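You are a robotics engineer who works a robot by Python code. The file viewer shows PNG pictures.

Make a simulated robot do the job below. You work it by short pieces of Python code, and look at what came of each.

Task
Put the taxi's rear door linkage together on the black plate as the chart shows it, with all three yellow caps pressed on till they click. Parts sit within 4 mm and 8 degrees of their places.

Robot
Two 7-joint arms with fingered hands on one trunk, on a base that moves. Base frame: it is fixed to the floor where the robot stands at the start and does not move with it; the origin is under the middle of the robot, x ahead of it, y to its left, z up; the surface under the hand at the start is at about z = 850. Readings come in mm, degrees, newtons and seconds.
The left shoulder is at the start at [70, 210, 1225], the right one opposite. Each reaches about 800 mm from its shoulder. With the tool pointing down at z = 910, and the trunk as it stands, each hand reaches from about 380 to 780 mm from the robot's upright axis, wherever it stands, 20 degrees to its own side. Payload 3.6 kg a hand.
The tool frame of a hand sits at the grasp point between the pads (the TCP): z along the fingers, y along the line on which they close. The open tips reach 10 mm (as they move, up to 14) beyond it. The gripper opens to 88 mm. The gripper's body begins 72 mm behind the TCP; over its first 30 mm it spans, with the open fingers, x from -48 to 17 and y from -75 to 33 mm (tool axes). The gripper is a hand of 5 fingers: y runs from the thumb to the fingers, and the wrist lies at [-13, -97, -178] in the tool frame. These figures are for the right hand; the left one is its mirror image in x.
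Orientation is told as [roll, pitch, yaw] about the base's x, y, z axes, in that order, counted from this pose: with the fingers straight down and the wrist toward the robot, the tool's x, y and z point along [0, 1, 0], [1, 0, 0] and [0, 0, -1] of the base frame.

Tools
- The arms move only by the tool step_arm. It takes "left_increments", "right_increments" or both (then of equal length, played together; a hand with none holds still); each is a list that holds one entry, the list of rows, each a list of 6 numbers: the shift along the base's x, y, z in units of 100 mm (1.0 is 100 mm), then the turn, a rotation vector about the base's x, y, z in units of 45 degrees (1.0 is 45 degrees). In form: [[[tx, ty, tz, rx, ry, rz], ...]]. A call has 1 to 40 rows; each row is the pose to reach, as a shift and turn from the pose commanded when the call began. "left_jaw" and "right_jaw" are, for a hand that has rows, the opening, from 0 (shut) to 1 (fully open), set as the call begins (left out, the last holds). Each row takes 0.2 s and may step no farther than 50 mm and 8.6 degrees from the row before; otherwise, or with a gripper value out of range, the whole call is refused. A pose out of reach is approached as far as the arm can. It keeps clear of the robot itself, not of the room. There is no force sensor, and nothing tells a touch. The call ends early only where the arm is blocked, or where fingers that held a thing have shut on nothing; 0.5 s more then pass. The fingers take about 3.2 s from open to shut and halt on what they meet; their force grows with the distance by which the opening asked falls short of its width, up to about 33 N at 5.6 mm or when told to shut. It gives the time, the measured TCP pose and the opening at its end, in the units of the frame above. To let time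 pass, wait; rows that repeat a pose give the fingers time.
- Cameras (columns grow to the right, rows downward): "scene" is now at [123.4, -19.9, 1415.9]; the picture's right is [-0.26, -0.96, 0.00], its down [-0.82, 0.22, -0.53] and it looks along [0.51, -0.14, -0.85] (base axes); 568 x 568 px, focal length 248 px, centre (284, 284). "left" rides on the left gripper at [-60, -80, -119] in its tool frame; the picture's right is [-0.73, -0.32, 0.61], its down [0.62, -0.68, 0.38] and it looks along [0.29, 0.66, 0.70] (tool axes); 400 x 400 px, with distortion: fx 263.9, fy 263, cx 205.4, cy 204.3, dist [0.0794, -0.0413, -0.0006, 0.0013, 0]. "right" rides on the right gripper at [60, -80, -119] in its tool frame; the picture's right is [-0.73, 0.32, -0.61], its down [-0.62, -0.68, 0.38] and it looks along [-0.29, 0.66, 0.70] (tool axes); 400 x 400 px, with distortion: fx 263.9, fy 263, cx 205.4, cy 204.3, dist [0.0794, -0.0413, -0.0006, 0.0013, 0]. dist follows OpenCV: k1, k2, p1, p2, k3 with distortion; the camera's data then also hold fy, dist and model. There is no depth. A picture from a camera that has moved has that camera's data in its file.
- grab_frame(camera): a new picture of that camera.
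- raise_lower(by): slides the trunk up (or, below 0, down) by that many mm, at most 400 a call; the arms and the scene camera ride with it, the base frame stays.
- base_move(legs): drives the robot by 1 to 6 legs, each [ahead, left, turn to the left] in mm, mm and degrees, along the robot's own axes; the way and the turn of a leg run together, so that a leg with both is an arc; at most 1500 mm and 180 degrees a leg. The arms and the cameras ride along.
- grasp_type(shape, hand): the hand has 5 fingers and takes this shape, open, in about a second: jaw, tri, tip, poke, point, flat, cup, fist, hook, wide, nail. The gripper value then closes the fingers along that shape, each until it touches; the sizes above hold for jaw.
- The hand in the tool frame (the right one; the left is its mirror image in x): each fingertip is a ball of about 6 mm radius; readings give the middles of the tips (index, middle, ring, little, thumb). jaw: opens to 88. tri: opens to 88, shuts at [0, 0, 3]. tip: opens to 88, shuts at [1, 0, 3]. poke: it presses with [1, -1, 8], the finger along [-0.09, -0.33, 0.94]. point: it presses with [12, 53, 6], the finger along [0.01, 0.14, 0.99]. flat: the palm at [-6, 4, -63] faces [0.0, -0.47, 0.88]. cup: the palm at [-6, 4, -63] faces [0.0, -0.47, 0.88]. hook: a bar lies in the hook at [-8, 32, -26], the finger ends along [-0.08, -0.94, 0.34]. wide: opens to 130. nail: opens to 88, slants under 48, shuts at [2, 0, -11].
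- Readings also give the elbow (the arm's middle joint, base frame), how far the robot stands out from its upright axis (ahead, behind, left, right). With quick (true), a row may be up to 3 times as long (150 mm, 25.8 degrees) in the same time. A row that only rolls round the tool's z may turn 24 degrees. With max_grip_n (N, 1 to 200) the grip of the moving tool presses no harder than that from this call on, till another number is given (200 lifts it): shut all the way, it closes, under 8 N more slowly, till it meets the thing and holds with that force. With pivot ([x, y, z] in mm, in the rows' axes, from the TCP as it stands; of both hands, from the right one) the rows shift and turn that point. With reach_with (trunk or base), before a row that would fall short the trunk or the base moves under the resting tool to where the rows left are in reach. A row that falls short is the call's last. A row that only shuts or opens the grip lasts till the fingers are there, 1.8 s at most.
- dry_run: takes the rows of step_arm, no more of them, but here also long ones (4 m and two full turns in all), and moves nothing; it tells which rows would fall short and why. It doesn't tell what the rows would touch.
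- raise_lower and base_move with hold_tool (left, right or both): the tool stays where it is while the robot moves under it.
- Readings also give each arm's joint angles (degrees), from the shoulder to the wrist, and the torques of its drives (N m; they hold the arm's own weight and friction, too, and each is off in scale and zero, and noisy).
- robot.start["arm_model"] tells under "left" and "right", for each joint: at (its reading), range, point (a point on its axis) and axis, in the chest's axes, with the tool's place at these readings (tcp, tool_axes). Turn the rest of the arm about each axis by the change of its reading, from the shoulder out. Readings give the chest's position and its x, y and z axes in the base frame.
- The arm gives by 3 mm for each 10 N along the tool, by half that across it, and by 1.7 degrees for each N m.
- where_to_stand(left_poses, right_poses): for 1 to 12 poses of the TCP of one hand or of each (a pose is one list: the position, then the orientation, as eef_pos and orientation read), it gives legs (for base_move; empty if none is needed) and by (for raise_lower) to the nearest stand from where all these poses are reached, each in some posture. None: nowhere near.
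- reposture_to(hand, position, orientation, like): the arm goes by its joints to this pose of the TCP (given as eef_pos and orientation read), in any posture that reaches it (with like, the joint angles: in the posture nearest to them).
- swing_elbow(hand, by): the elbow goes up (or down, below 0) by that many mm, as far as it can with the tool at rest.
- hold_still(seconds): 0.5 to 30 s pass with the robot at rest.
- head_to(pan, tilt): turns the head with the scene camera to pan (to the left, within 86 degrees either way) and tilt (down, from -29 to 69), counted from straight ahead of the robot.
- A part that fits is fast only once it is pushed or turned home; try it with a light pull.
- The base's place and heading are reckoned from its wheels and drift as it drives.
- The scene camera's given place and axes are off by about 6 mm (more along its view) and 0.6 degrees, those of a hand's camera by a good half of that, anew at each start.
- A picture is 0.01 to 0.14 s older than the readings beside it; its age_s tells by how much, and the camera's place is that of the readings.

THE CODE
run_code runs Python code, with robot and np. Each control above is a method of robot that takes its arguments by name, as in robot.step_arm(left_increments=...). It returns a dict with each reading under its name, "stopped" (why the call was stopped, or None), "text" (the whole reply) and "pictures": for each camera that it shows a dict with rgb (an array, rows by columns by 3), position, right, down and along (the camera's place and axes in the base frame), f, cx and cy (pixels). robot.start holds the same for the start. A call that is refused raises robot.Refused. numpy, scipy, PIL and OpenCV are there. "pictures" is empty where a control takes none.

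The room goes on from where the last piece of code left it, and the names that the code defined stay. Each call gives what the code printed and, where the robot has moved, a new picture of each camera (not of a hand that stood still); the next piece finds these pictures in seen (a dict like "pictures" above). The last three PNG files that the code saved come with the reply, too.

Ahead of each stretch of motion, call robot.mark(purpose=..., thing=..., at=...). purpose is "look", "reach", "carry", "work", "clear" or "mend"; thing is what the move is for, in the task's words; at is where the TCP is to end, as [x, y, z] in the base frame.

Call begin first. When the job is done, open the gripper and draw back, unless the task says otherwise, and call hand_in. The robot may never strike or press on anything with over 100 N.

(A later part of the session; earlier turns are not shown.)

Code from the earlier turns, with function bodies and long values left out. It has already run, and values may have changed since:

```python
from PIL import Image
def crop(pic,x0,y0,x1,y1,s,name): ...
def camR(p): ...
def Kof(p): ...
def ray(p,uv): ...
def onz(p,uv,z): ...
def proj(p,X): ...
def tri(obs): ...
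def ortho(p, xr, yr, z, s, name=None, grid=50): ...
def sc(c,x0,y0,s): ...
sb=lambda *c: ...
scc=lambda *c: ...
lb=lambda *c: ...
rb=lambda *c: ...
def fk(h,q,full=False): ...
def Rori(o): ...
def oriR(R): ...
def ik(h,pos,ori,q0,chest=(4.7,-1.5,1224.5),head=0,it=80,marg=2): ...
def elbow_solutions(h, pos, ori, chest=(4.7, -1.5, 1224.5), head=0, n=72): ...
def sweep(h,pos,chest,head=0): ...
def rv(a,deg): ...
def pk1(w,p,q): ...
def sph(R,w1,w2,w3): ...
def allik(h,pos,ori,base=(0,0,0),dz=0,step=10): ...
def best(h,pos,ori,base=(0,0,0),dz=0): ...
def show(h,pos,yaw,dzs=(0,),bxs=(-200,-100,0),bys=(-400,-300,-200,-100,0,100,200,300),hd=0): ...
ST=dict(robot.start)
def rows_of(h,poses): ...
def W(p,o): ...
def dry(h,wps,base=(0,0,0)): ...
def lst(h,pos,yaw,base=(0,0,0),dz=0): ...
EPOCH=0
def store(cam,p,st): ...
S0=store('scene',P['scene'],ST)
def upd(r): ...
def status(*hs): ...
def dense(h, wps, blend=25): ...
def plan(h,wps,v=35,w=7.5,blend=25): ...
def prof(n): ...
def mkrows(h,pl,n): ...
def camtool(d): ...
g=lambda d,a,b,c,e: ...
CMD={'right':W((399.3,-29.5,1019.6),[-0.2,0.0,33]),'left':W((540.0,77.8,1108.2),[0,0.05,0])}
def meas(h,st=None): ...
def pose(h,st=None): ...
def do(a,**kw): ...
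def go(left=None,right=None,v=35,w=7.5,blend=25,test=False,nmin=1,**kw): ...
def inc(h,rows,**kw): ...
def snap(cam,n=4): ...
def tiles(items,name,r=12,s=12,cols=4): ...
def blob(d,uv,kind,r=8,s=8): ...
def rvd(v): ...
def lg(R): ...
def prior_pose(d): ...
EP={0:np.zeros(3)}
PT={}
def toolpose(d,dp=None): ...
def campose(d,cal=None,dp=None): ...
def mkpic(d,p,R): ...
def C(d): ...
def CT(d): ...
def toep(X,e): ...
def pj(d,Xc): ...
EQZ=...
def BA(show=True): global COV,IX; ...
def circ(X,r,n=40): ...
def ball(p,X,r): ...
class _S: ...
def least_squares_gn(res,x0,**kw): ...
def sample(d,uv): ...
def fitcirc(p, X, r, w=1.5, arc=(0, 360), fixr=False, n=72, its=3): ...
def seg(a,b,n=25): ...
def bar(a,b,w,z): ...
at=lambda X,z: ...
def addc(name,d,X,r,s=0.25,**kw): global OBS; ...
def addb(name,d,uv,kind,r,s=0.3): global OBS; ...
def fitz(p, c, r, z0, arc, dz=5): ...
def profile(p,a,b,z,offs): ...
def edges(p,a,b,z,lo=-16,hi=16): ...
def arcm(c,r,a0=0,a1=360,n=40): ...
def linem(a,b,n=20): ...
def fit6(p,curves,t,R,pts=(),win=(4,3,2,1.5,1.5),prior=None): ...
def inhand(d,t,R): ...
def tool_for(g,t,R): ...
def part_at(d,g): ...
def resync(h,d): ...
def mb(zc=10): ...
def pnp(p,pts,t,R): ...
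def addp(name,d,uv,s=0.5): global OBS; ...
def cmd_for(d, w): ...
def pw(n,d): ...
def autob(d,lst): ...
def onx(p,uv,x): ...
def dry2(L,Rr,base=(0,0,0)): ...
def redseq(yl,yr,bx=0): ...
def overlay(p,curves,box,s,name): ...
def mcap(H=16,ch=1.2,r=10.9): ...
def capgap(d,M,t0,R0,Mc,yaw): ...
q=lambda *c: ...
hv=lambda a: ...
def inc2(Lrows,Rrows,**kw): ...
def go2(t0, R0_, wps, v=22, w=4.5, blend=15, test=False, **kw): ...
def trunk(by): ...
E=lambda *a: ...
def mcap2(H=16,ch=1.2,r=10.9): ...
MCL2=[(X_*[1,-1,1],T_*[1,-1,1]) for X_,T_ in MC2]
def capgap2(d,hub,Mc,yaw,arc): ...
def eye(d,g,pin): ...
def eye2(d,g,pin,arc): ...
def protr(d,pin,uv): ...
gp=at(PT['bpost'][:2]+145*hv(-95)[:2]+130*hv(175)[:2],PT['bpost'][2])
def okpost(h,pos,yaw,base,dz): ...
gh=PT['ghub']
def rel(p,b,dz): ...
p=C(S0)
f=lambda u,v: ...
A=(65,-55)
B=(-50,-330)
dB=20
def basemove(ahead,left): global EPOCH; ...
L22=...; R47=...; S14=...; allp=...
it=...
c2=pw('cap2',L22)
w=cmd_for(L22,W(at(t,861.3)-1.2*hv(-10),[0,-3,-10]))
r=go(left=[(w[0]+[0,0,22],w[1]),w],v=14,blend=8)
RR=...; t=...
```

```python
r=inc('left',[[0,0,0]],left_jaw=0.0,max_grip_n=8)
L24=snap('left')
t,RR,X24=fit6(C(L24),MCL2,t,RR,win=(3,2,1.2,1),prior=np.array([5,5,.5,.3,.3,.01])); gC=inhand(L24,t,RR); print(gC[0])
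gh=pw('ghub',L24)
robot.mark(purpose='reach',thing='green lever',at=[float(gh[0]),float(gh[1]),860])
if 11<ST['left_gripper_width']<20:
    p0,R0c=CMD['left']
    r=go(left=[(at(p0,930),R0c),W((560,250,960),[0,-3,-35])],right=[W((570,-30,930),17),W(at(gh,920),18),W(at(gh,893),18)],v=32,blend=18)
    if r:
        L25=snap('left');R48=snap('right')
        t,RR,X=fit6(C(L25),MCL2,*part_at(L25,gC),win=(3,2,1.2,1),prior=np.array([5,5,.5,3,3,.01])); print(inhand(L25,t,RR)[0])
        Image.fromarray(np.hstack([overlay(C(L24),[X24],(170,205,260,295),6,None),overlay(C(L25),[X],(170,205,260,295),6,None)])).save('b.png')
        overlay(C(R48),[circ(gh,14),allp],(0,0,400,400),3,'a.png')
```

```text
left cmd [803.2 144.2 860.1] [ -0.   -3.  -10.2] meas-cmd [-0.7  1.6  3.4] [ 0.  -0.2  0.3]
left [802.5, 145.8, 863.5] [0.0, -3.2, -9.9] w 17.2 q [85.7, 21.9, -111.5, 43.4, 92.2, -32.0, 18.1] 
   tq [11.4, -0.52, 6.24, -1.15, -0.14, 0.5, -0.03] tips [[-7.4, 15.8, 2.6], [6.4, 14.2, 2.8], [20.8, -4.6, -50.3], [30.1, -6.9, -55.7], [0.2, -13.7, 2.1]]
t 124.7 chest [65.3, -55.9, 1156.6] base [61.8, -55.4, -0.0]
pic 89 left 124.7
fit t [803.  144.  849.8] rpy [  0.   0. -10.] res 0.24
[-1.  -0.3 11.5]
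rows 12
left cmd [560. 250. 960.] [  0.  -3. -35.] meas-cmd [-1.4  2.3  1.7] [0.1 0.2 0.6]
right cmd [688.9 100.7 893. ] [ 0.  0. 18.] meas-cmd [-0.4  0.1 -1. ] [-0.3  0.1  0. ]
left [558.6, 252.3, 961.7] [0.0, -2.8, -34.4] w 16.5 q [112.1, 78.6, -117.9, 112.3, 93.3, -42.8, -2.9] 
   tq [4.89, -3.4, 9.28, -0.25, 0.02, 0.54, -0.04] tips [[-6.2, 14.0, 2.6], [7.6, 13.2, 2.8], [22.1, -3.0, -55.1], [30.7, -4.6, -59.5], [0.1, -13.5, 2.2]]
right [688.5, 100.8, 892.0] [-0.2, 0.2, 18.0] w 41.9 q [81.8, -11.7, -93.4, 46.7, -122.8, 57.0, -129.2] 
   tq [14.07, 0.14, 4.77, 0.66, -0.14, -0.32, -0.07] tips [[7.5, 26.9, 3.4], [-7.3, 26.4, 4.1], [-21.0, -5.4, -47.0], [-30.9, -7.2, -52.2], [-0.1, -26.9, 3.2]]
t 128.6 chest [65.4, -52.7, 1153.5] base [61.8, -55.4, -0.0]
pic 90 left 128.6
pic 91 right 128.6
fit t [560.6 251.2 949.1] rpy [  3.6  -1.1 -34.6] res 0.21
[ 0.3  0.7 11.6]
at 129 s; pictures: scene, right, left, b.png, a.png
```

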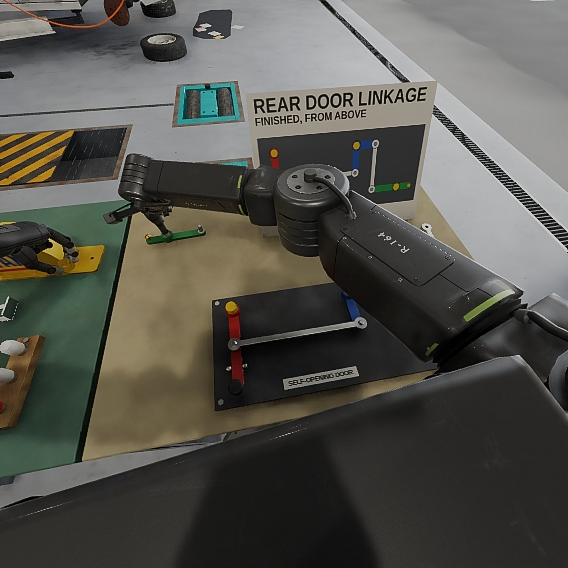

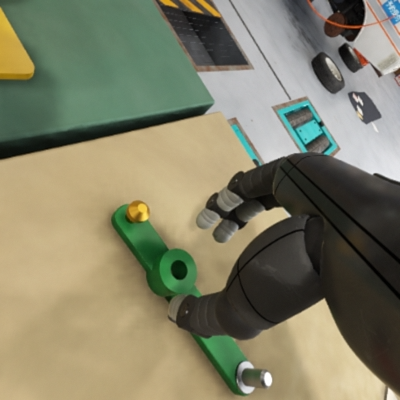

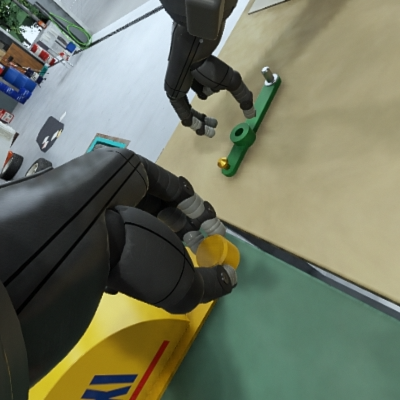

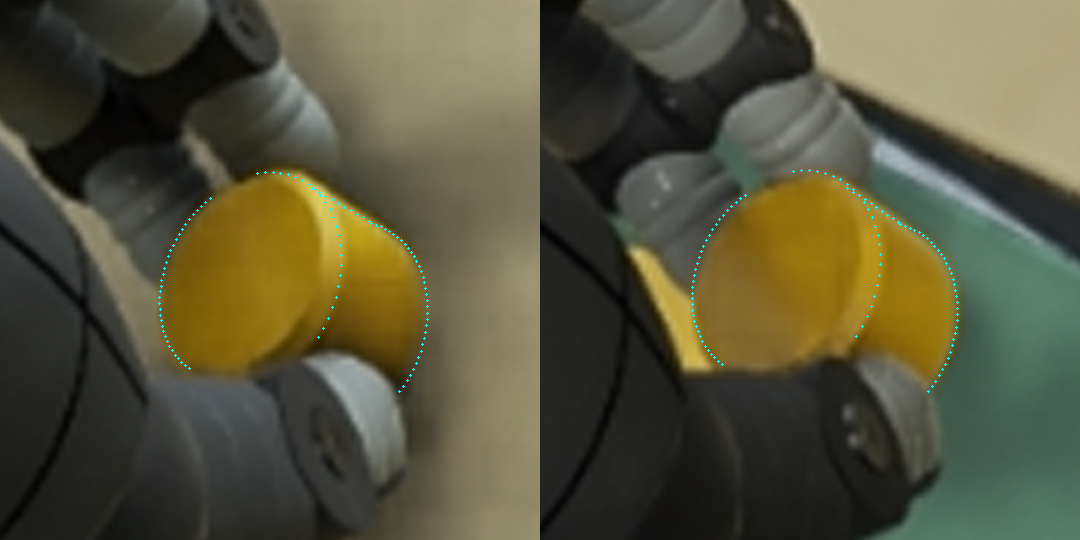

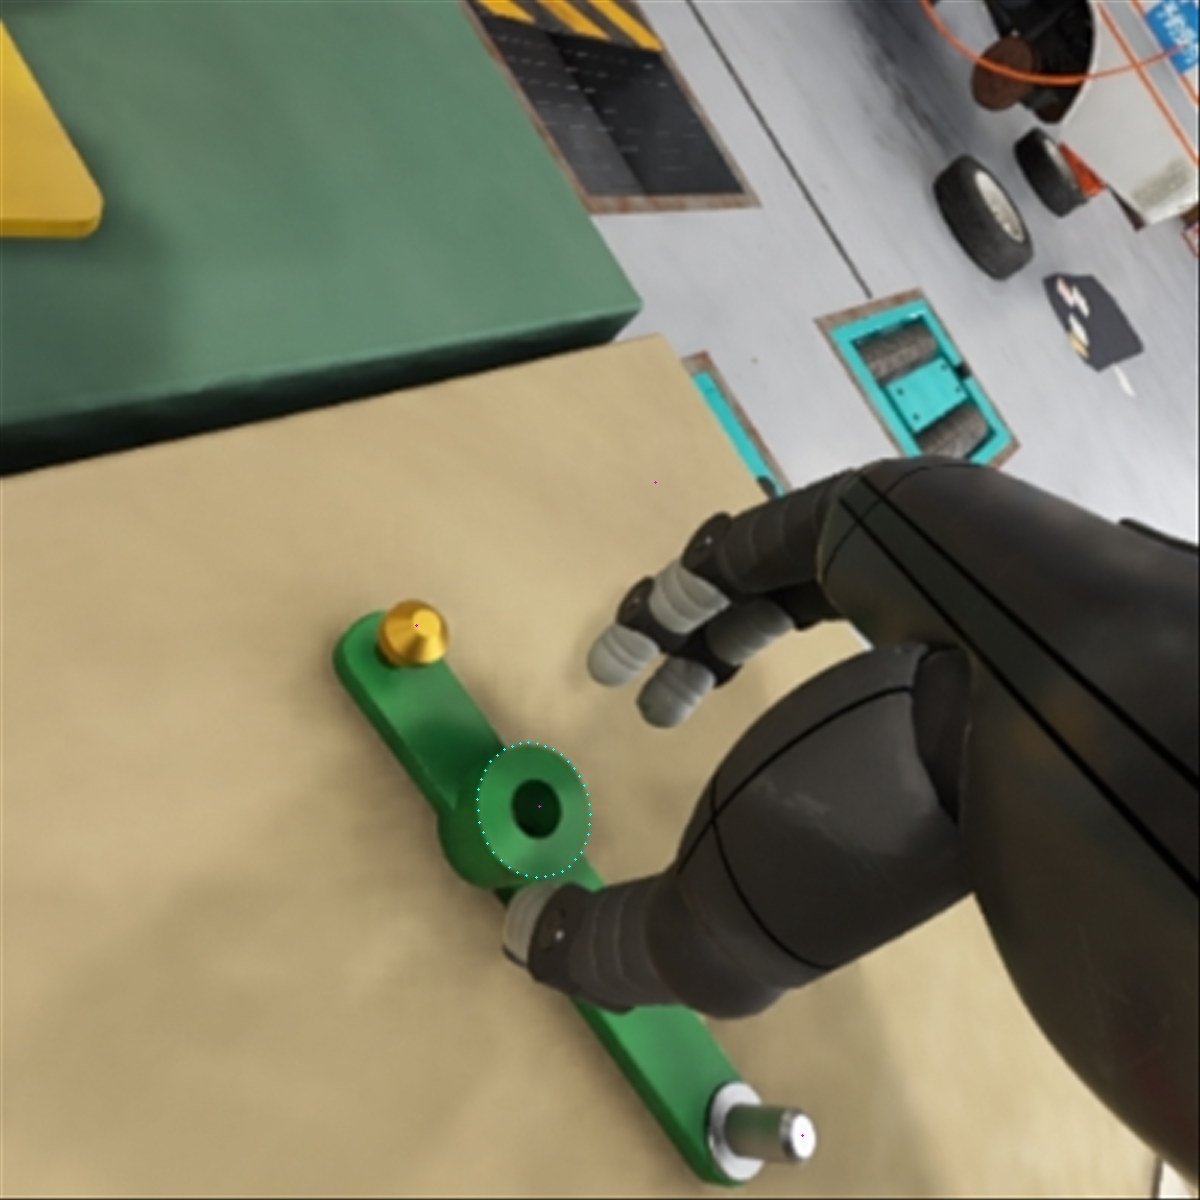

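```python
addc('ghub',R48,gh,6.2);addc('gpin',R48,pw('gpin',R48),3.5,w=.8);autob(L25,[('ghub','dark',6)])
MG=[arcm((0,0,18),6.2),arcm((0,0,18),14,40,250),linem((-44,-10,8),(-16,-10,8),14),linem((-44,-10,0.3),(-16,-10,0.3),14),linem((-32,10,8),(-20,10,8),6),arcm((-45,0,8),10,150,250,16),arcm((85,0,27.3),3.5),arcm((85,0,9.2),9,-170,-30,25),linem((50,-10,8),(82,-10,8),12),linem((50,-10,0.3),(82,-10,0.3),12)]
tG,RG,X=fit6(C(R48),MG,gh-[0,0,18],rvd([0,0,-91.7]),win=(2,1.2,1))
r=go(right=[cmd_for(R48,W(at(tG,861.3)-0.3*hv(18),18))],v=14)
r=inc('right',[[0,0,0]],right_jaw=0.0,max_grip_n=25)
R49=snap('right')
t,RR,X49=fit6(C(R49),MG,tG,RG,win=(8,6,4,3,2,1.2,1)); gG=inhand(R49,t,RR); print(gG[0])
overlay(C(R49),[X49],(100,140,340,400),4,'a.png'); status('left')
```

```text
ghub 91 [688.8 100.5 867.8] 6.18 0.04
gpin 91 [687.   15.  876.9] 3.53 0.04
fit t [689.  100.3 849.7] rpy [  0.4  -0.3 -91.4] res 0.11
rows 4
right cmd [689.2 100.1 861.5] [ 0.1 -0.1 18. ] meas-cmd [-1.5 -0.6  1.4] [-0.4  0.2  0. ]
right [687.7, 99.5, 862.9] [-0.2, 0.2, 18.0] w 41.9 q [78.7, -12.8, -95.1, 43.6, -124.1, 53.6, -129.2] 
   tq [13.59, -1.0, 4.45, 0.66, -0.17, -0.29, -0.02] tips [[7.5, 26.9, 3.4], [-7.3, 26.4, 4.1], [-21.0, -5.4, -47.0], [-30.9, -7.2, -52.2], [-0.1, -26.9, 3.2]]
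t 129.9 chest [65.4, -52.7, 1153.5] base [61.8, -55.4, -0.0]
right cmd [689.2 100.1 861.5] [ 0.1 -0.1 18. ] meas-cmd [-1.5 -0.5  1.5] [-0.4  0.1  0. ]
right [687.7, 99.6, 863.0] [-0.2, 0.1, 18.0] w 16.1 q [78.8, -12.8, -95.1, 43.6, -124.2, 53.6, -129.1] 
   tq [13.9, -0.52, 4.47, 0.87, -0.1, -0.31, -0.04] tips [[8.2, 15.9, 3.0], [-7.8, 12.8, 3.3], [-20.5, -5.1, -51.4], [-30.0, -7.3, -56.2], [0.6, -15.9, 2.0]]
t 131.8 chest [65.4, -52.7, 1153.5] base [61.8, -55.4, -0.0]
pic 92 right 131.8
fit t [688.1 102.6 850.4] rpy [ -0.2  -0.4 -87.5] res 0.1
[ 2.6  0.6 11.5]
left [558.6, 251.5, 962.5] [0.0, -2.8, -34.4] w 16.5 q [112.1, 78.6, -117.9, 112.4, 93.2, -42.8, -2.8] 
   tq [5.26, -3.26, 9.1, -0.23, -0.04, 0.49, 0.01] tips [[-6.2, 14.0, 2.6], [7.6, 13.2, 2.8], [22.1, -3.0, -55.1], [30.7, -4.6, -59.5], [0.1, -13.5, 2.2]]
t 131.8 chest [65.4, -52.7, 1153.5] base [61.8, -55.4, -0.0]
at 132 s; pictures: scene, right, a.png
```

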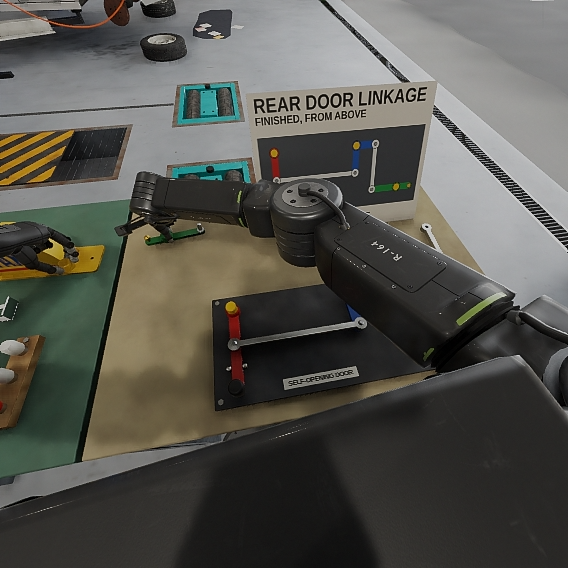

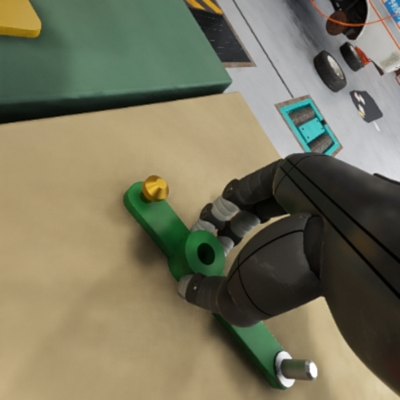

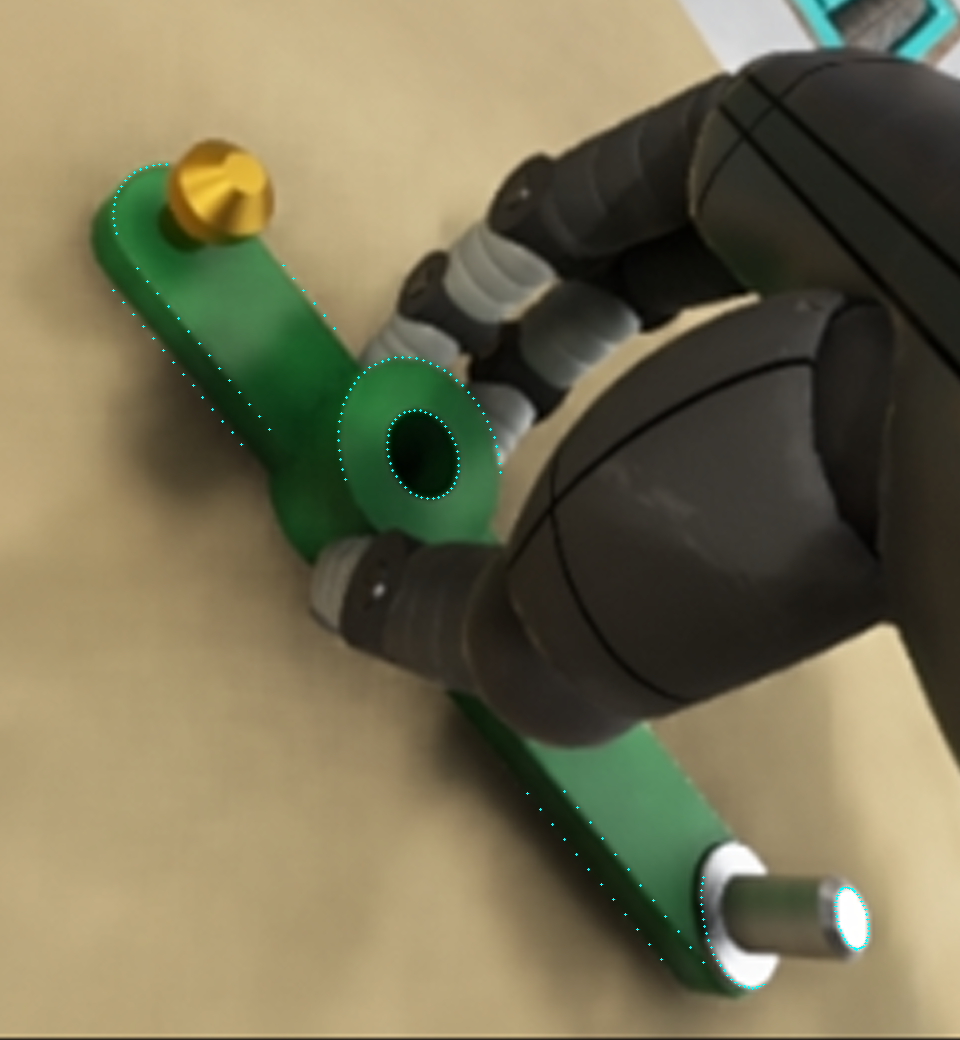

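```python
robot.mark(purpose='carry',thing='green lever',at=[267.5,-411.5,871])
r=inc('right',[[0,0,3],[0,0,9],[0,0,16],[0,0,20]])
R50=snap('right');L26=snap('left')
t,RR,X=fit6(C(R50),MG,*part_at(R50,gG),win=(8,6,4,3,2,1.2,1)); g2=inhand(R50,t,RR); print(g2[0]-gG[0],lg(g2[1]@gG[1].T))
overlay(C(R50),[X],(100,140,340,400),4,'a.png');overlay(C(L26),[],(170,30,310,190),5,'b.png')
```

```text
right cmd [689.2 100.1 881.5] [ 0.1 -0.1 18. ] meas-cmd [-1.1  0.7  0.3] [-0.3  0.3  0. ]
right [688.1, 100.8, 881.8] [-0.1, 0.2, 18.0] w 15.1 q [80.9, -11.8, -94.2, 45.9, -123.0, 55.7, -129.1] 
   tq [14.94, -0.26, 5.04, 0.53, -0.23, -0.42, -0.06] tips [[9.0, 15.5, 3.5], [-12.0, 9.7, 2.6], [-21.7, -3.4, -54.8], [-30.0, -4.5, -59.2], [-2.3, -14.3, 1.7]]
t 133.2 chest [65.7, -52.7, 1153.5] base [61.8, -55.4, -0.0]
pic 93 right 133.2
pic 94 left 133.2
fit t [687.8 103.7 869.6] rpy [ -7.4   6.7 -82.6] res 0.1
[ 0.8 -0.3  0.3] [ 5.3  8.4 -5.3]
at 133 s; pictures: scene, right, a.png, b.png
```

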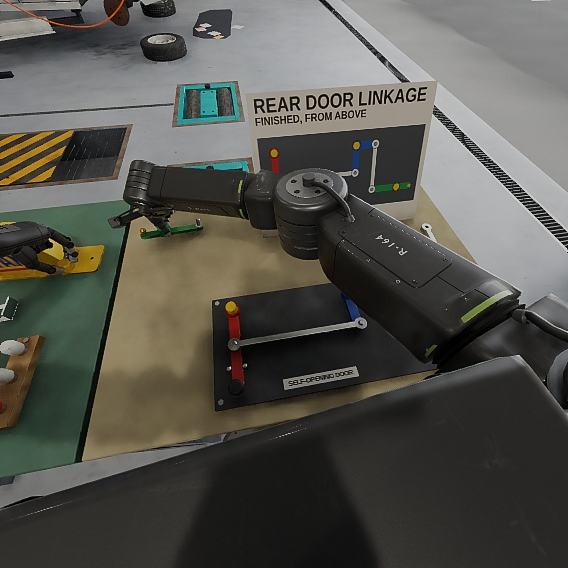

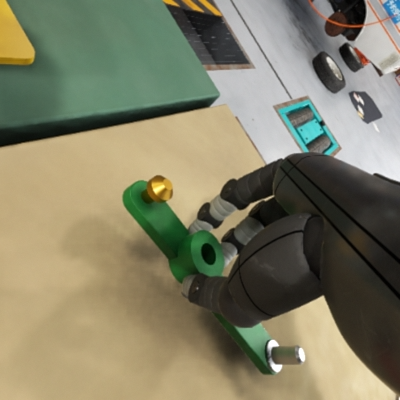

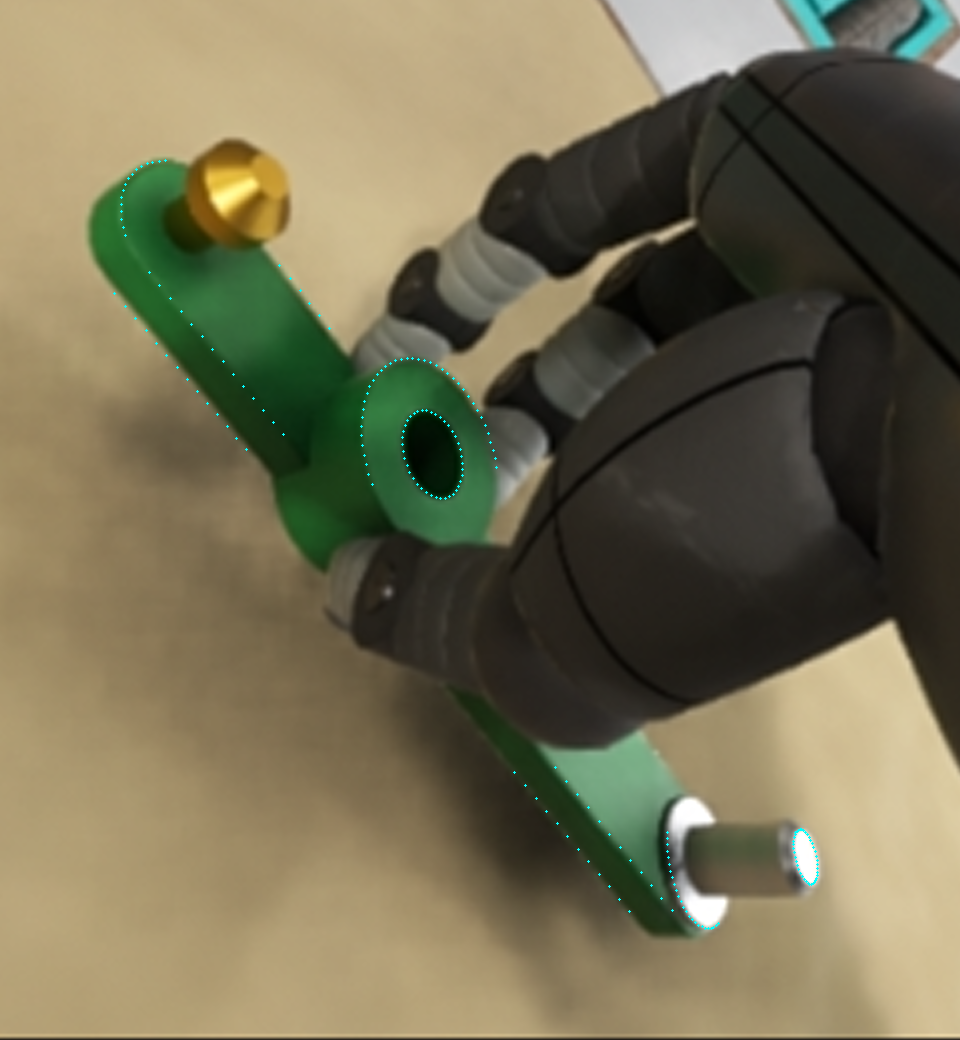

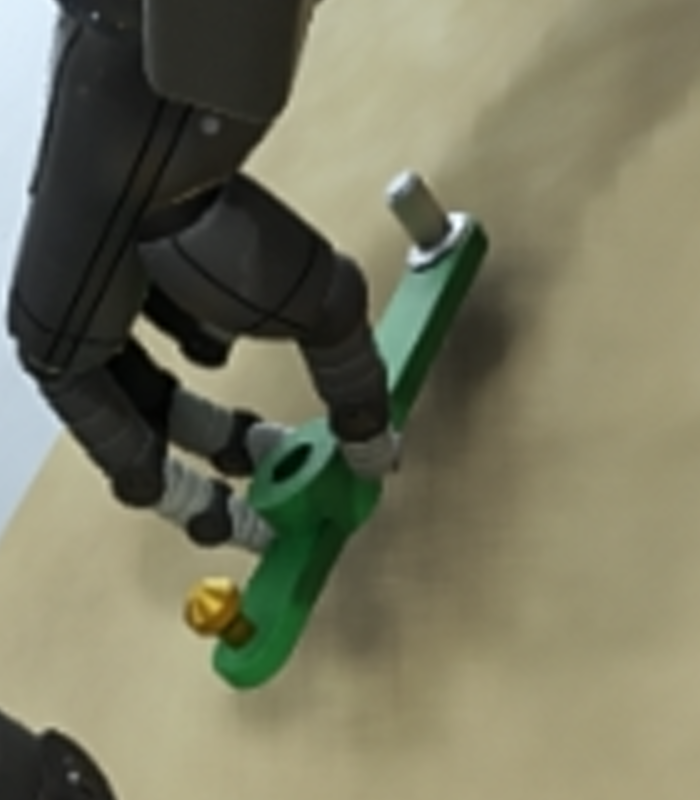

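```python
gG=g2
w=tool_for(gG,(575,30,872),rvd([0,0,-135])); print(w[0],oriR(w[1]))
r=go(right=[w],v=28,w=7.5)
if r:
    R51=snap('right');L27=snap('left')
    t,RR,X=fit6(C(R51),MG,*part_at(R51,gG),win=(8,6,4,3,2,1.2,1)); g2=inhand(R51,t,RR); print(g2[0]-gG[0],lg(g2[1]@gG[1].T))
    overlay(C(R51),[X],(100,140,340,400),4,'a.png');overlay(C(L27),[],(200,0,400,200),5,'b.png')
```

```text
[572.8  29.5 884.1] [ -7.9  -5.9 -34.4]
rows 9
right cmd [572.8  29.5 884.1] [ -7.9  -5.9 -34.4] meas-cmd [-0.   0.1  0.7] [-0.1  0.3  0.2]
right [572.8, 29.6, 884.8] [-8.2, -5.7, -34.2] w 13.5 q [106.5, -22.3, -131.1, 72.0, -91.3, 81.0, -56.7] 
   tq [11.9, 2.85, 3.78, -2.91, -0.43, 0.48, -0.08] tips [[8.1, 15.9, 3.9], [-5.2, 11.2, 3.2], [-21.7, -3.4, -54.8], [-30.0, -4.5, -59.2], [2.0, -14.7, 2.0]]
t 136.3 chest [65.9, -53.1, 1152.6] base [61.8, -55.4, -0.0]
pic 95 right 136.3
pic 96 left 136.3
fit t [572.1  33.4 873.2] rpy [  -7.9    7.3 -131.9] res 0.21
[ 1.  -4.2 -1.7] [ 6.1  9.  -3.4]
at 136 s; pictures: scene, right, a.png, b.png
```

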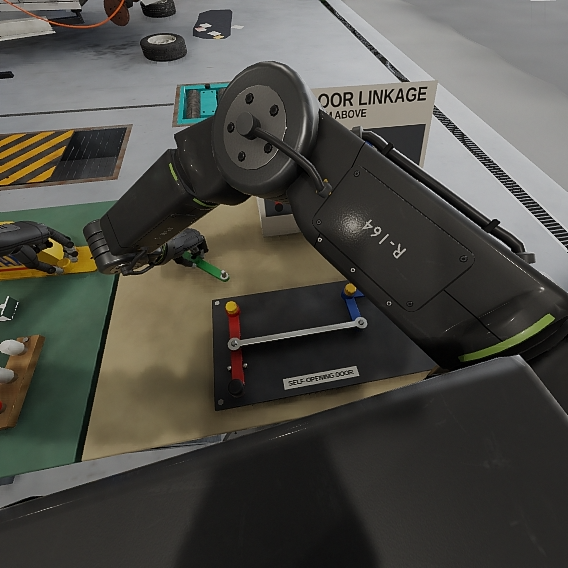

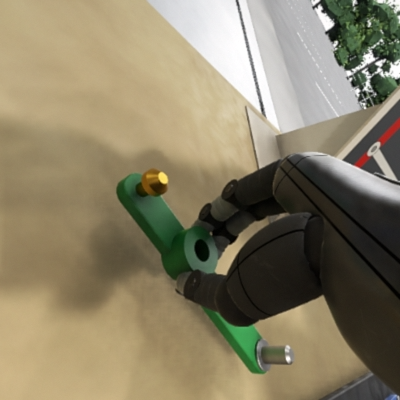

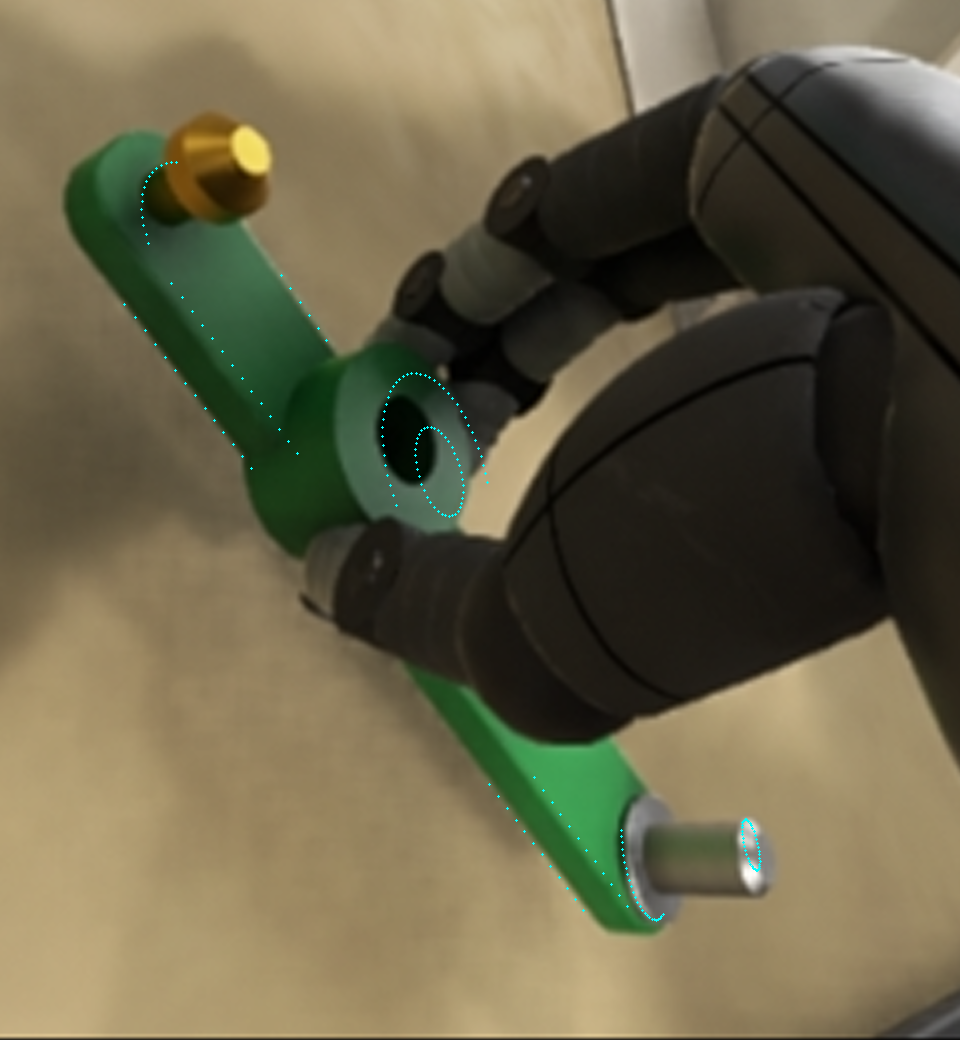

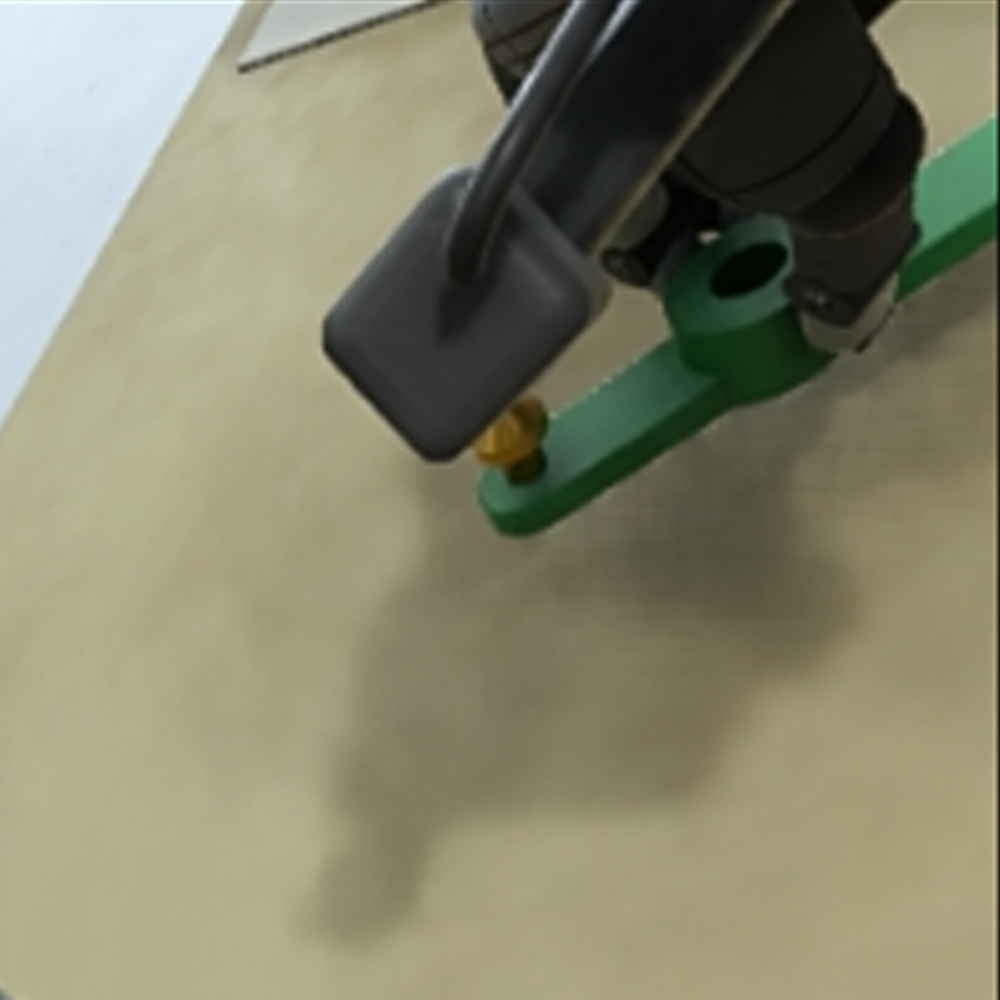

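```python
f4=lambda u,v:(100+u/4,140+v/4)
peg=tri([(C(R48),rb(425,616)),(C(L25),(220.5,159.5))]); print(peg)
t,RR=pnp(C(R51),[((0,0,18),f4(406,439)),((85,0,27.3),f4(760,857)),((-45,0,24.5),f4(252,150))],*part_at(R51,gG))
t,RR,X=fit6(C(R51),MG,t,RR,win=(3,2,1.2,1)); g2=inhand(R51,t,RR); print(g2[0],g2[0]-gG[0],lg(g2[1]@gG[1].T),t+RR@[95,0,0],t+RR@[-55,0,0])
Image.fromarray(np.hstack([overlay(C(R51),[X],(100,140,340,400),2.7,None),overlay(C(L27),[X],(270,0,400,130),5.4,None)])).save('a.png')
print([ (y,okpost('right',(575,32,867),y,(62,-55,0),-70)) for y in(30,45,60)])
bys=(-150,-200,-250,-300,-350,-400,-450)
for dz in(0,60,120):
    for bx in(-150,-100,-50,0):
        print(dz,bx,['%s/%s'%(okpost('right',at(gp,876),-95,(bx,by,0),dz),okpost('right',at(gp,925),-95,(bx,by,0),dz)) for by in bys])
```

```text
(array([688.5, 146.4, 875.9]), [np.float64(1.2063638426008434), np.float64(1.2063638426010048)])
fit t [577.7  34.2 871.2] rpy [   0.8    2.  -136.1] res 0.16
[ 8.5  0.  12. ] [ 5.2 -0.2  0.2] [-1.1  1.8  1.6] [509.3 -31.6 867.9] [617.3  72.3 873.1]
[(30, 31), (45, 35), (60, 21)]
0 -150 ['0/-', '0/0', '2/4', '4/3', '5/4', '2/5', '-/-']
0 -100 ['0/-', '0/-', '1/4', '4/6', '7/5', '5/3', '-/-']
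0 -50 ['-/-', '1/-', '3/4', '4/9', '7/8', '3/6', '-/-']
0 0 ['-/-', '0/1', '5/5', '7/10', '7/10', '4/3', '-/-']
60 -150 ['3/1', '3/0', '3/1', '2/4', '2/5', '2/3', '-/-']
60 -100 ['2/0', '3/1', '4/1', '4/3', '3/6', '3/5', '-/-']
60 -50 ['-/-', '1/2', '3/3', '5/4', '6/6', '5/2', '-/0']
60 0 ['-/-', '-/0', '0/4', '3/8', '6/8', '1/4', '-/-']
120 -150 ['5/4', '5/4', '5/3', '5/3', '4/2', '2/1', '-/-']
120 -100 ['3/2', '2/3', '2/4', '3/5', '3/4', '3/2', '-/-']
120 -50 ['0/-', '-/0', '1/2', '2/4', '2/6', '2/5', '-/-']
120 0 ['-/-', '-/-', '2/0', '3/2', '5/4', '4/2', '-/-']
at 136 s; pictures: a.png
```

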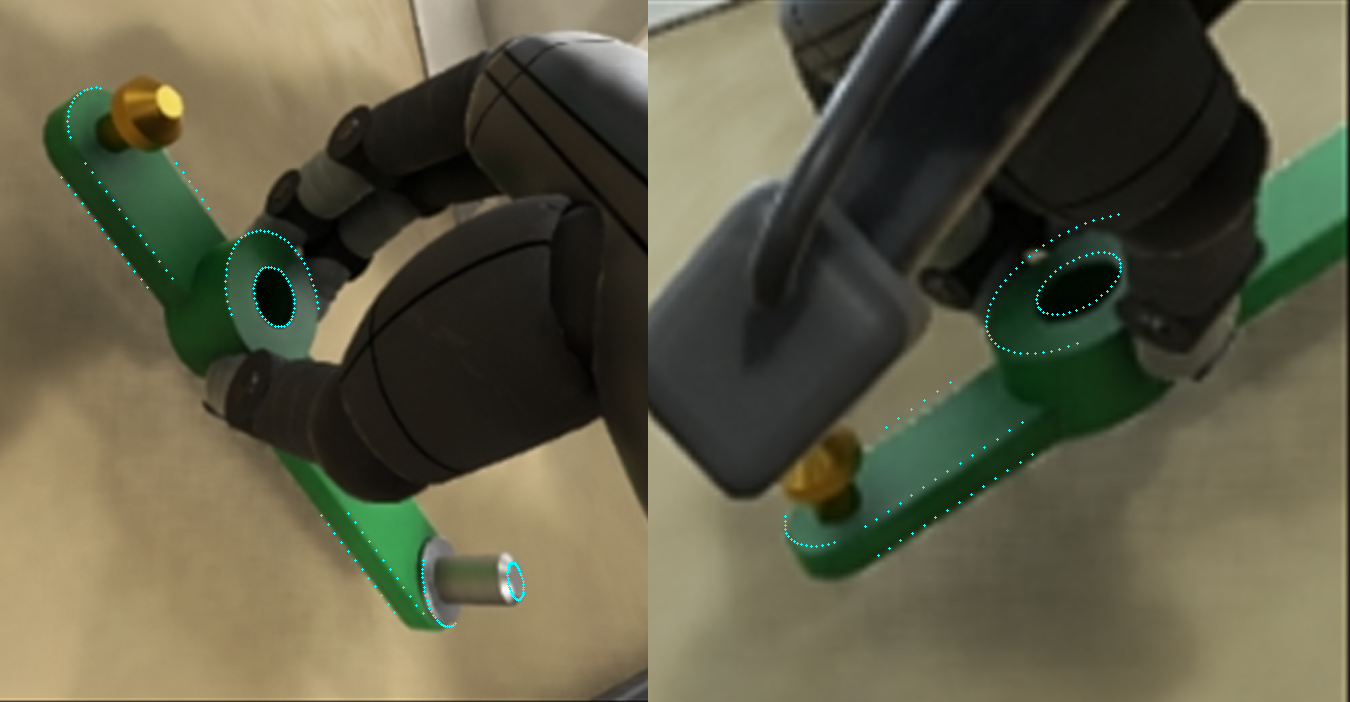

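```python
print(status())
import inspect
S60=snap('scene'); R60=snap('right')
from PIL import Image
Image.fromarray(S60['rgb']).resize((1136,1136),Image.LANCZOS).save('s.png')
Image.fromarray(R60['rgb']).resize((800,800),Image.LANCZOS).save('r.png')
print(t,g2)
```

```text
left [558.6, 251.6, 962.4] [0.0, -2.8, -34.4] w 15.8 q [111.6, 78.6, -117.1, 112.3, 93.2, -43.1, -2.7] 
   tq [5.13, -2.94, 9.11, -0.05, -0.03, 0.51, -0.03] tips [[-6.8, 13.8, 2.0], [7.6, 13.2, 2.8], [22.1, -3.0, -55.1], [30.7, -4.6, -59.5], [0.3, -14.5, 3.7]]
right [572.8, 29.6, 884.8] [-8.2, -5.7, -34.2] w 13.5 q [106.5, -22.3, -131.1, 72.0, -91.3, 81.0, -56.7] 
   tq [11.9, 2.85, 3.78, -2.91, -0.43, 0.48, -0.08] tips [[8.1, 15.9, 3.9], [-5.2, 11.2, 3.2], [-21.7, -3.4, -54.8], [-30.0, -4.5, -59.2], [2.0, -14.7, 2.0]]
t 136.3 chest [65.9, -53.1, 1152.6] base [61.8, -55.4, -0.0]
None
pic 97 scene 136.3
pic 98 right 136.3
[577.7  34.2 871.2] (array([ 8.5,  0. , 12. ]), array([[-1. , -0.2, -0.2],
       [-0.2,  1. ,  0.1],
       [ 0.2,  0.1, -1. ]]))
at 136 s; pictures: s.png, r.png
```

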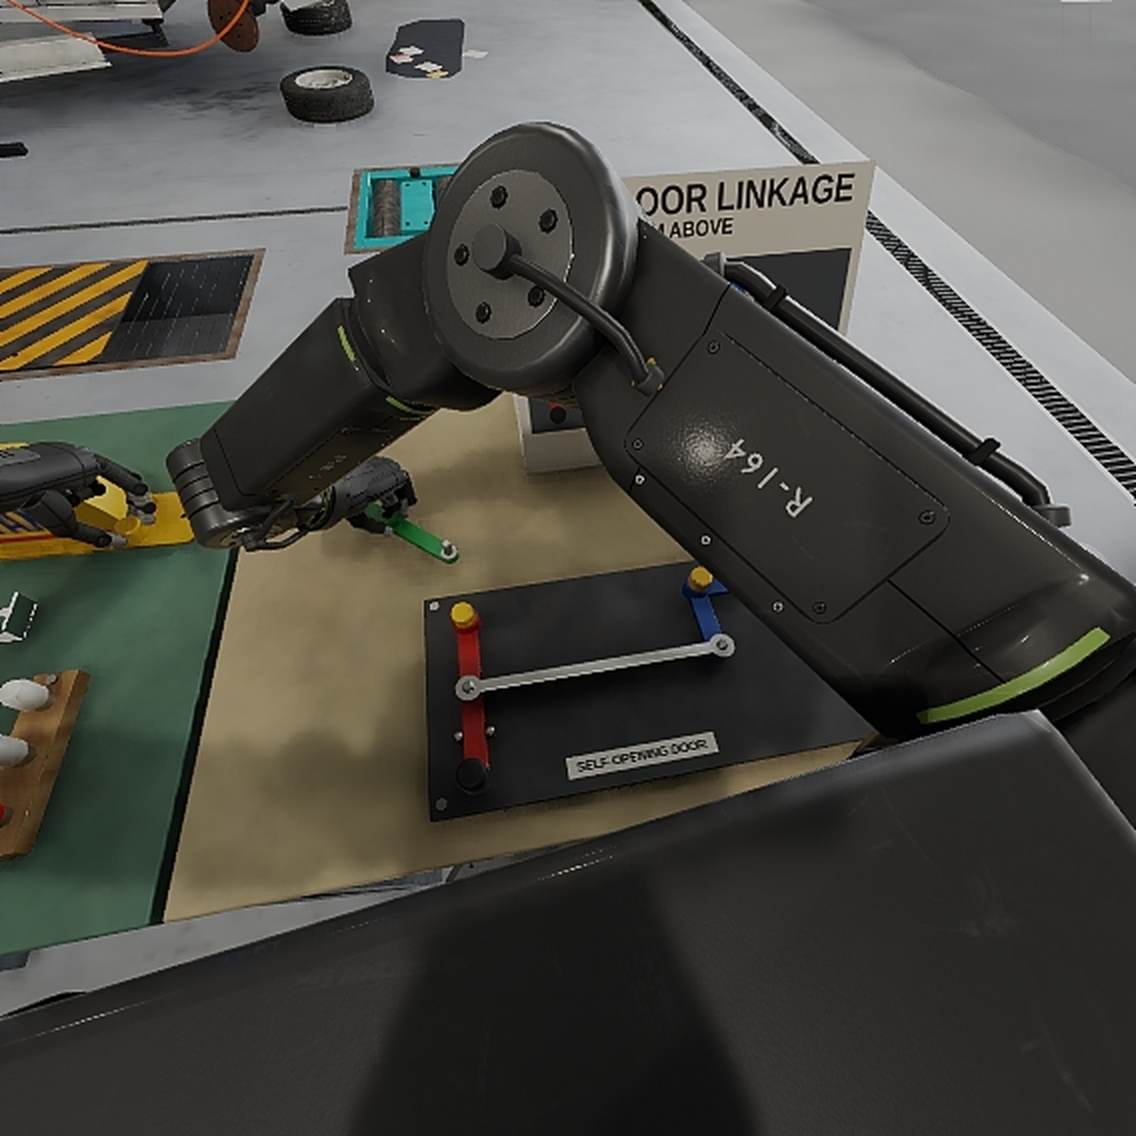

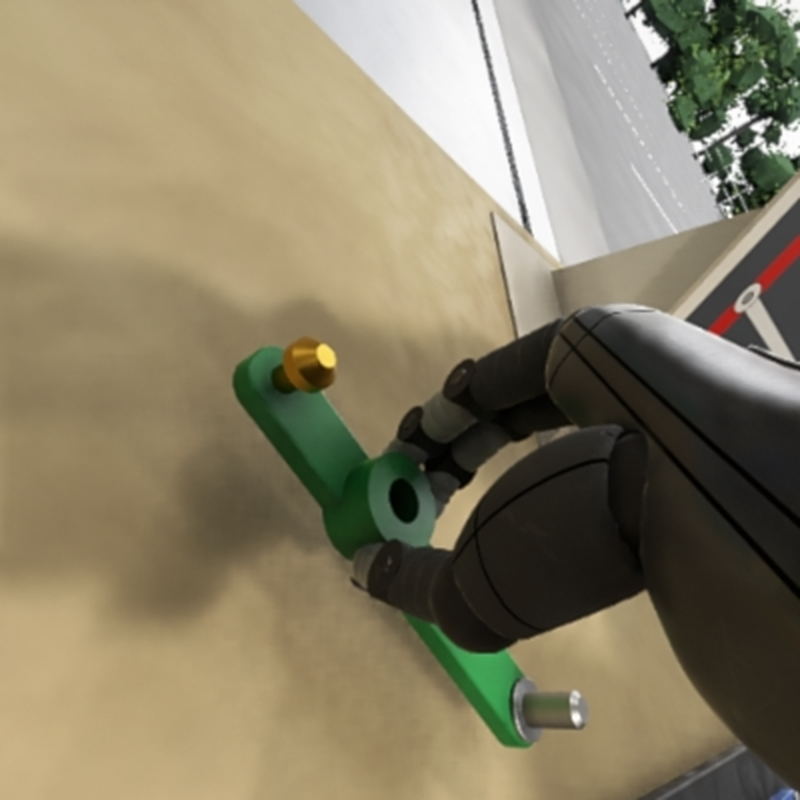

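```python
print(CMD['right'])
w0=CMD['right']
wd=(np.array(w0[0])+[0,0,-20.5], w0[1])
robot.mark(purpose="mend",thing="green lever",at=[float(x) for x in wd[0]])
r=go(right=[wd],v=8)
status()
R61=snap('right'); R61['contact']=True
t1,R1=part_at(R61,g2)
t1,R1=fit6(C(R61),MG,t1,R1)[:2]
print(t1,oriR if False else '', np.round(R1,3))
```

```text
(array([572.8,  29.5, 884.1]), array([[ 0.6,  0.8,  0. ],
       [ 0.8, -0.6, -0.2],
       [-0.1,  0.1, -1. ]]))
rows 5
right cmd [572.8  29.5 863.6] [ -7.9  -5.9 -34.4] meas-cmd [-0.   0.8  1. ] [-0.1  0.3  0.2]
right [572.8, 30.3, 864.6] [-8.2, -5.7, -34.2] w 13.9 q [103.7, -23.2, -132.8, 70.3, -92.5, 80.1, -55.9] 
   tq [11.84, 2.43, 3.48, -2.53, -0.43, 0.42, -0.01] tips [[8.1, 15.9, 3.9], [-8.3, 10.9, 2.7], [-21.7, -3.4, -54.8], [-30.0, -4.5, -59.2], [0.2, -15.0, 1.9]]
t 137.9 chest [65.9, -53.1, 1152.6] base [61.8, -55.4, -0.0]
left [558.6, 251.6, 962.5] [0.0, -2.8, -34.4] w 15.8 q [111.6, 78.6, -117.1, 112.3, 93.2, -43.1, -2.7] 
   tq [5.04, -3.21, 9.09, -0.22, -0.02, 0.5, -0.03] tips [[-7.1, 13.8, 2.3], [8.4, 12.1, 3.5], [22.1, -3.0, -55.1], [30.7, -4.6, -59.5], [-0.1, -14.3, 3.2]]
right [572.8, 30.3, 864.6] [-8.2, -5.7, -34.2] w 13.9 q [103.7, -23.2, -132.8, 70.3, -92.5, 80.1, -55.9] 
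   tq [11.84, 2.43, 3.48, -2.53, -0.43, 0.42, -0.01] tips [[8.1, 15.9, 3.9], [-8.3, 10.9, 2.7], [-21.7, -3.4, -54.8], [-30.0, -4.5, -59.2], [0.2, -15.0, 1.9]]
t 137.9 chest [65.9, -53.1, 1152.6] base [61.8, -55.4, -0.0]
pic 99 right 137.9
fit t [576.5  33.9 850.4] rpy [   1.1    2.  -133.2] res 0.19
[576.5  33.9 850.4]  [[-0.7  0.7 -0. ]
 [-0.7 -0.7 -0. ]
 [-0.   0.   1. ]]
at 138 s; pictures: scene, right
```

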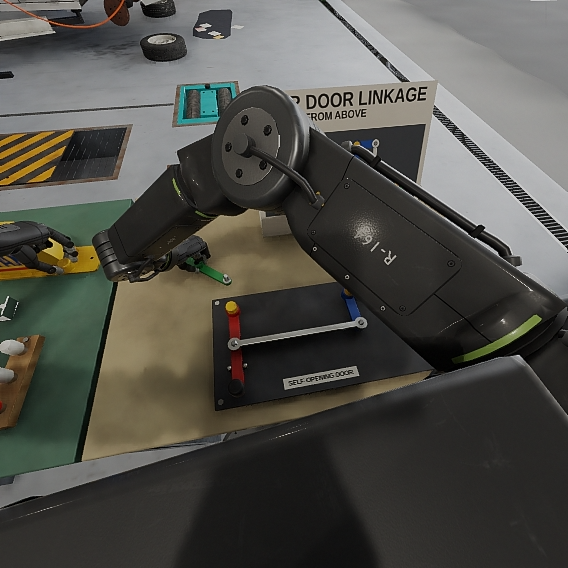

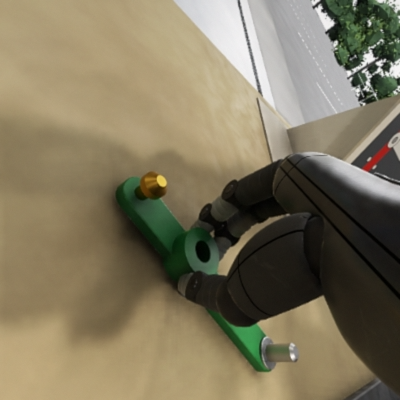

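```python
for c in MG:
    a=np.array(c[0] if isinstance(c,tuple) else c)
    print(type(c), a.shape, np.round(a.reshape(-1,3).mean(0),1), np.round(a.reshape(-1,3).min(0),1), np.round(a.reshape(-1,3).max(0),1))
gp=np.array(PT['gpost']); print(gp)
import time
t0=time.time()
print(okpost('right',[gp[0],gp[1],880],-40,(-50,-330,0),20), time.time()-t0)
print(lst('right',[gp[0],gp[1],880],-40,(-50,-330,0),20))
print(robot.start['arm_model']['right'])
```

```text
<class 'tuple'> (40, 3) [-0.  0. 18.] [-6.2 -6.2 18. ] [ 6.2  6.2 18. ]
<class 'tuple'> (40, 3) [-5.8  4.5 18. ] [-14.  -12.7  18. ] [10.7 14.  18. ]
<class 'tuple'> (14, 3) [-30. -10.   8.] [-44. -10.   8.] [-16. -10.   8.]
<class 'tuple'> (14, 3) [-30.  -10.    0.3] [-44.  -10.    0.3] [-16.  -10.    0.3]
<class 'tuple'> (6, 3) [-26.  10.   8.] [-32.  10.   8.] [-20.  10.   8.]
<class 'tuple'> (16, 3) [-53.4  -2.5   8. ] [-55.  -9.   8.] [-49.4   5.    8. ]
<class 'tuple'> (40, 3) [85.  -0.  27.3] [81.5 -3.5 27.3] [88.5  3.5 27.3]
<class 'tuple'> (25, 3) [83.5 -6.8  9.2] [76.1 -9.   9.2] [92.3 -1.6  9.2]
<class 'tuple'> (12, 3) [ 66. -10.   8.] [ 50. -10.   8.] [ 82. -10.   8.]
<class 'tuple'> (12, 3) [ 66.  -10.    0.3] [ 50.  -10.    0.3] [ 82.  -10.    0.3]
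[ 267.3 -411.1  886.9]
2 0.010677337646484375
right [np.float64(267.34828589177454), np.float64(-411.08343421520556), 880] -40 (-50, -330, 0) 20
     2 45 [ 102   -8 -143  129 -118   78    4]
None
{'at': [93.79, 70.04, -79.0, 128.07, -111.47, 80.9, -121.38], 'range': [[-66.0, 170.0], [-23.0, 147.0], [-147.0, 147.0], [2.0, 144.0], [-164.0, 164.0], [-81.0, 81.0], [-172.0, 172.0]], 'point': [[66.6, -141.5, 0.4], [66.6, -209.5, 0.5], [98.0, -296.0, 2.7], [197.5, -488.0, 15.3], [268.6, -425.0, 37.6], [368.5, -257.9, 74.2], [401.8, -257.9, 30.4]], 'axis': [[0.0, -1.0, 0.0007], [0.0688, -0.0007, -0.9976], [0.3406, -0.9399, 0.0241], [-0.2466, -0.0645, 0.967], [0.5043, 0.8435, 0.1849], [-0.6799, 0.5199, -0.5172], [0.6054, -0.0001, -0.7959]], 'slides': [False, False, False, False, False, False, False], 'tcp': [466.1, -245.4, -103.2], 'tool_axes': [[-0.0008, 1.0, -0.0007], [1.0, 0.0008, 0.0045], [0.0045, -0.0007, -1.0]]}
at 138 s; pictures: none, as the robot has not moved
```

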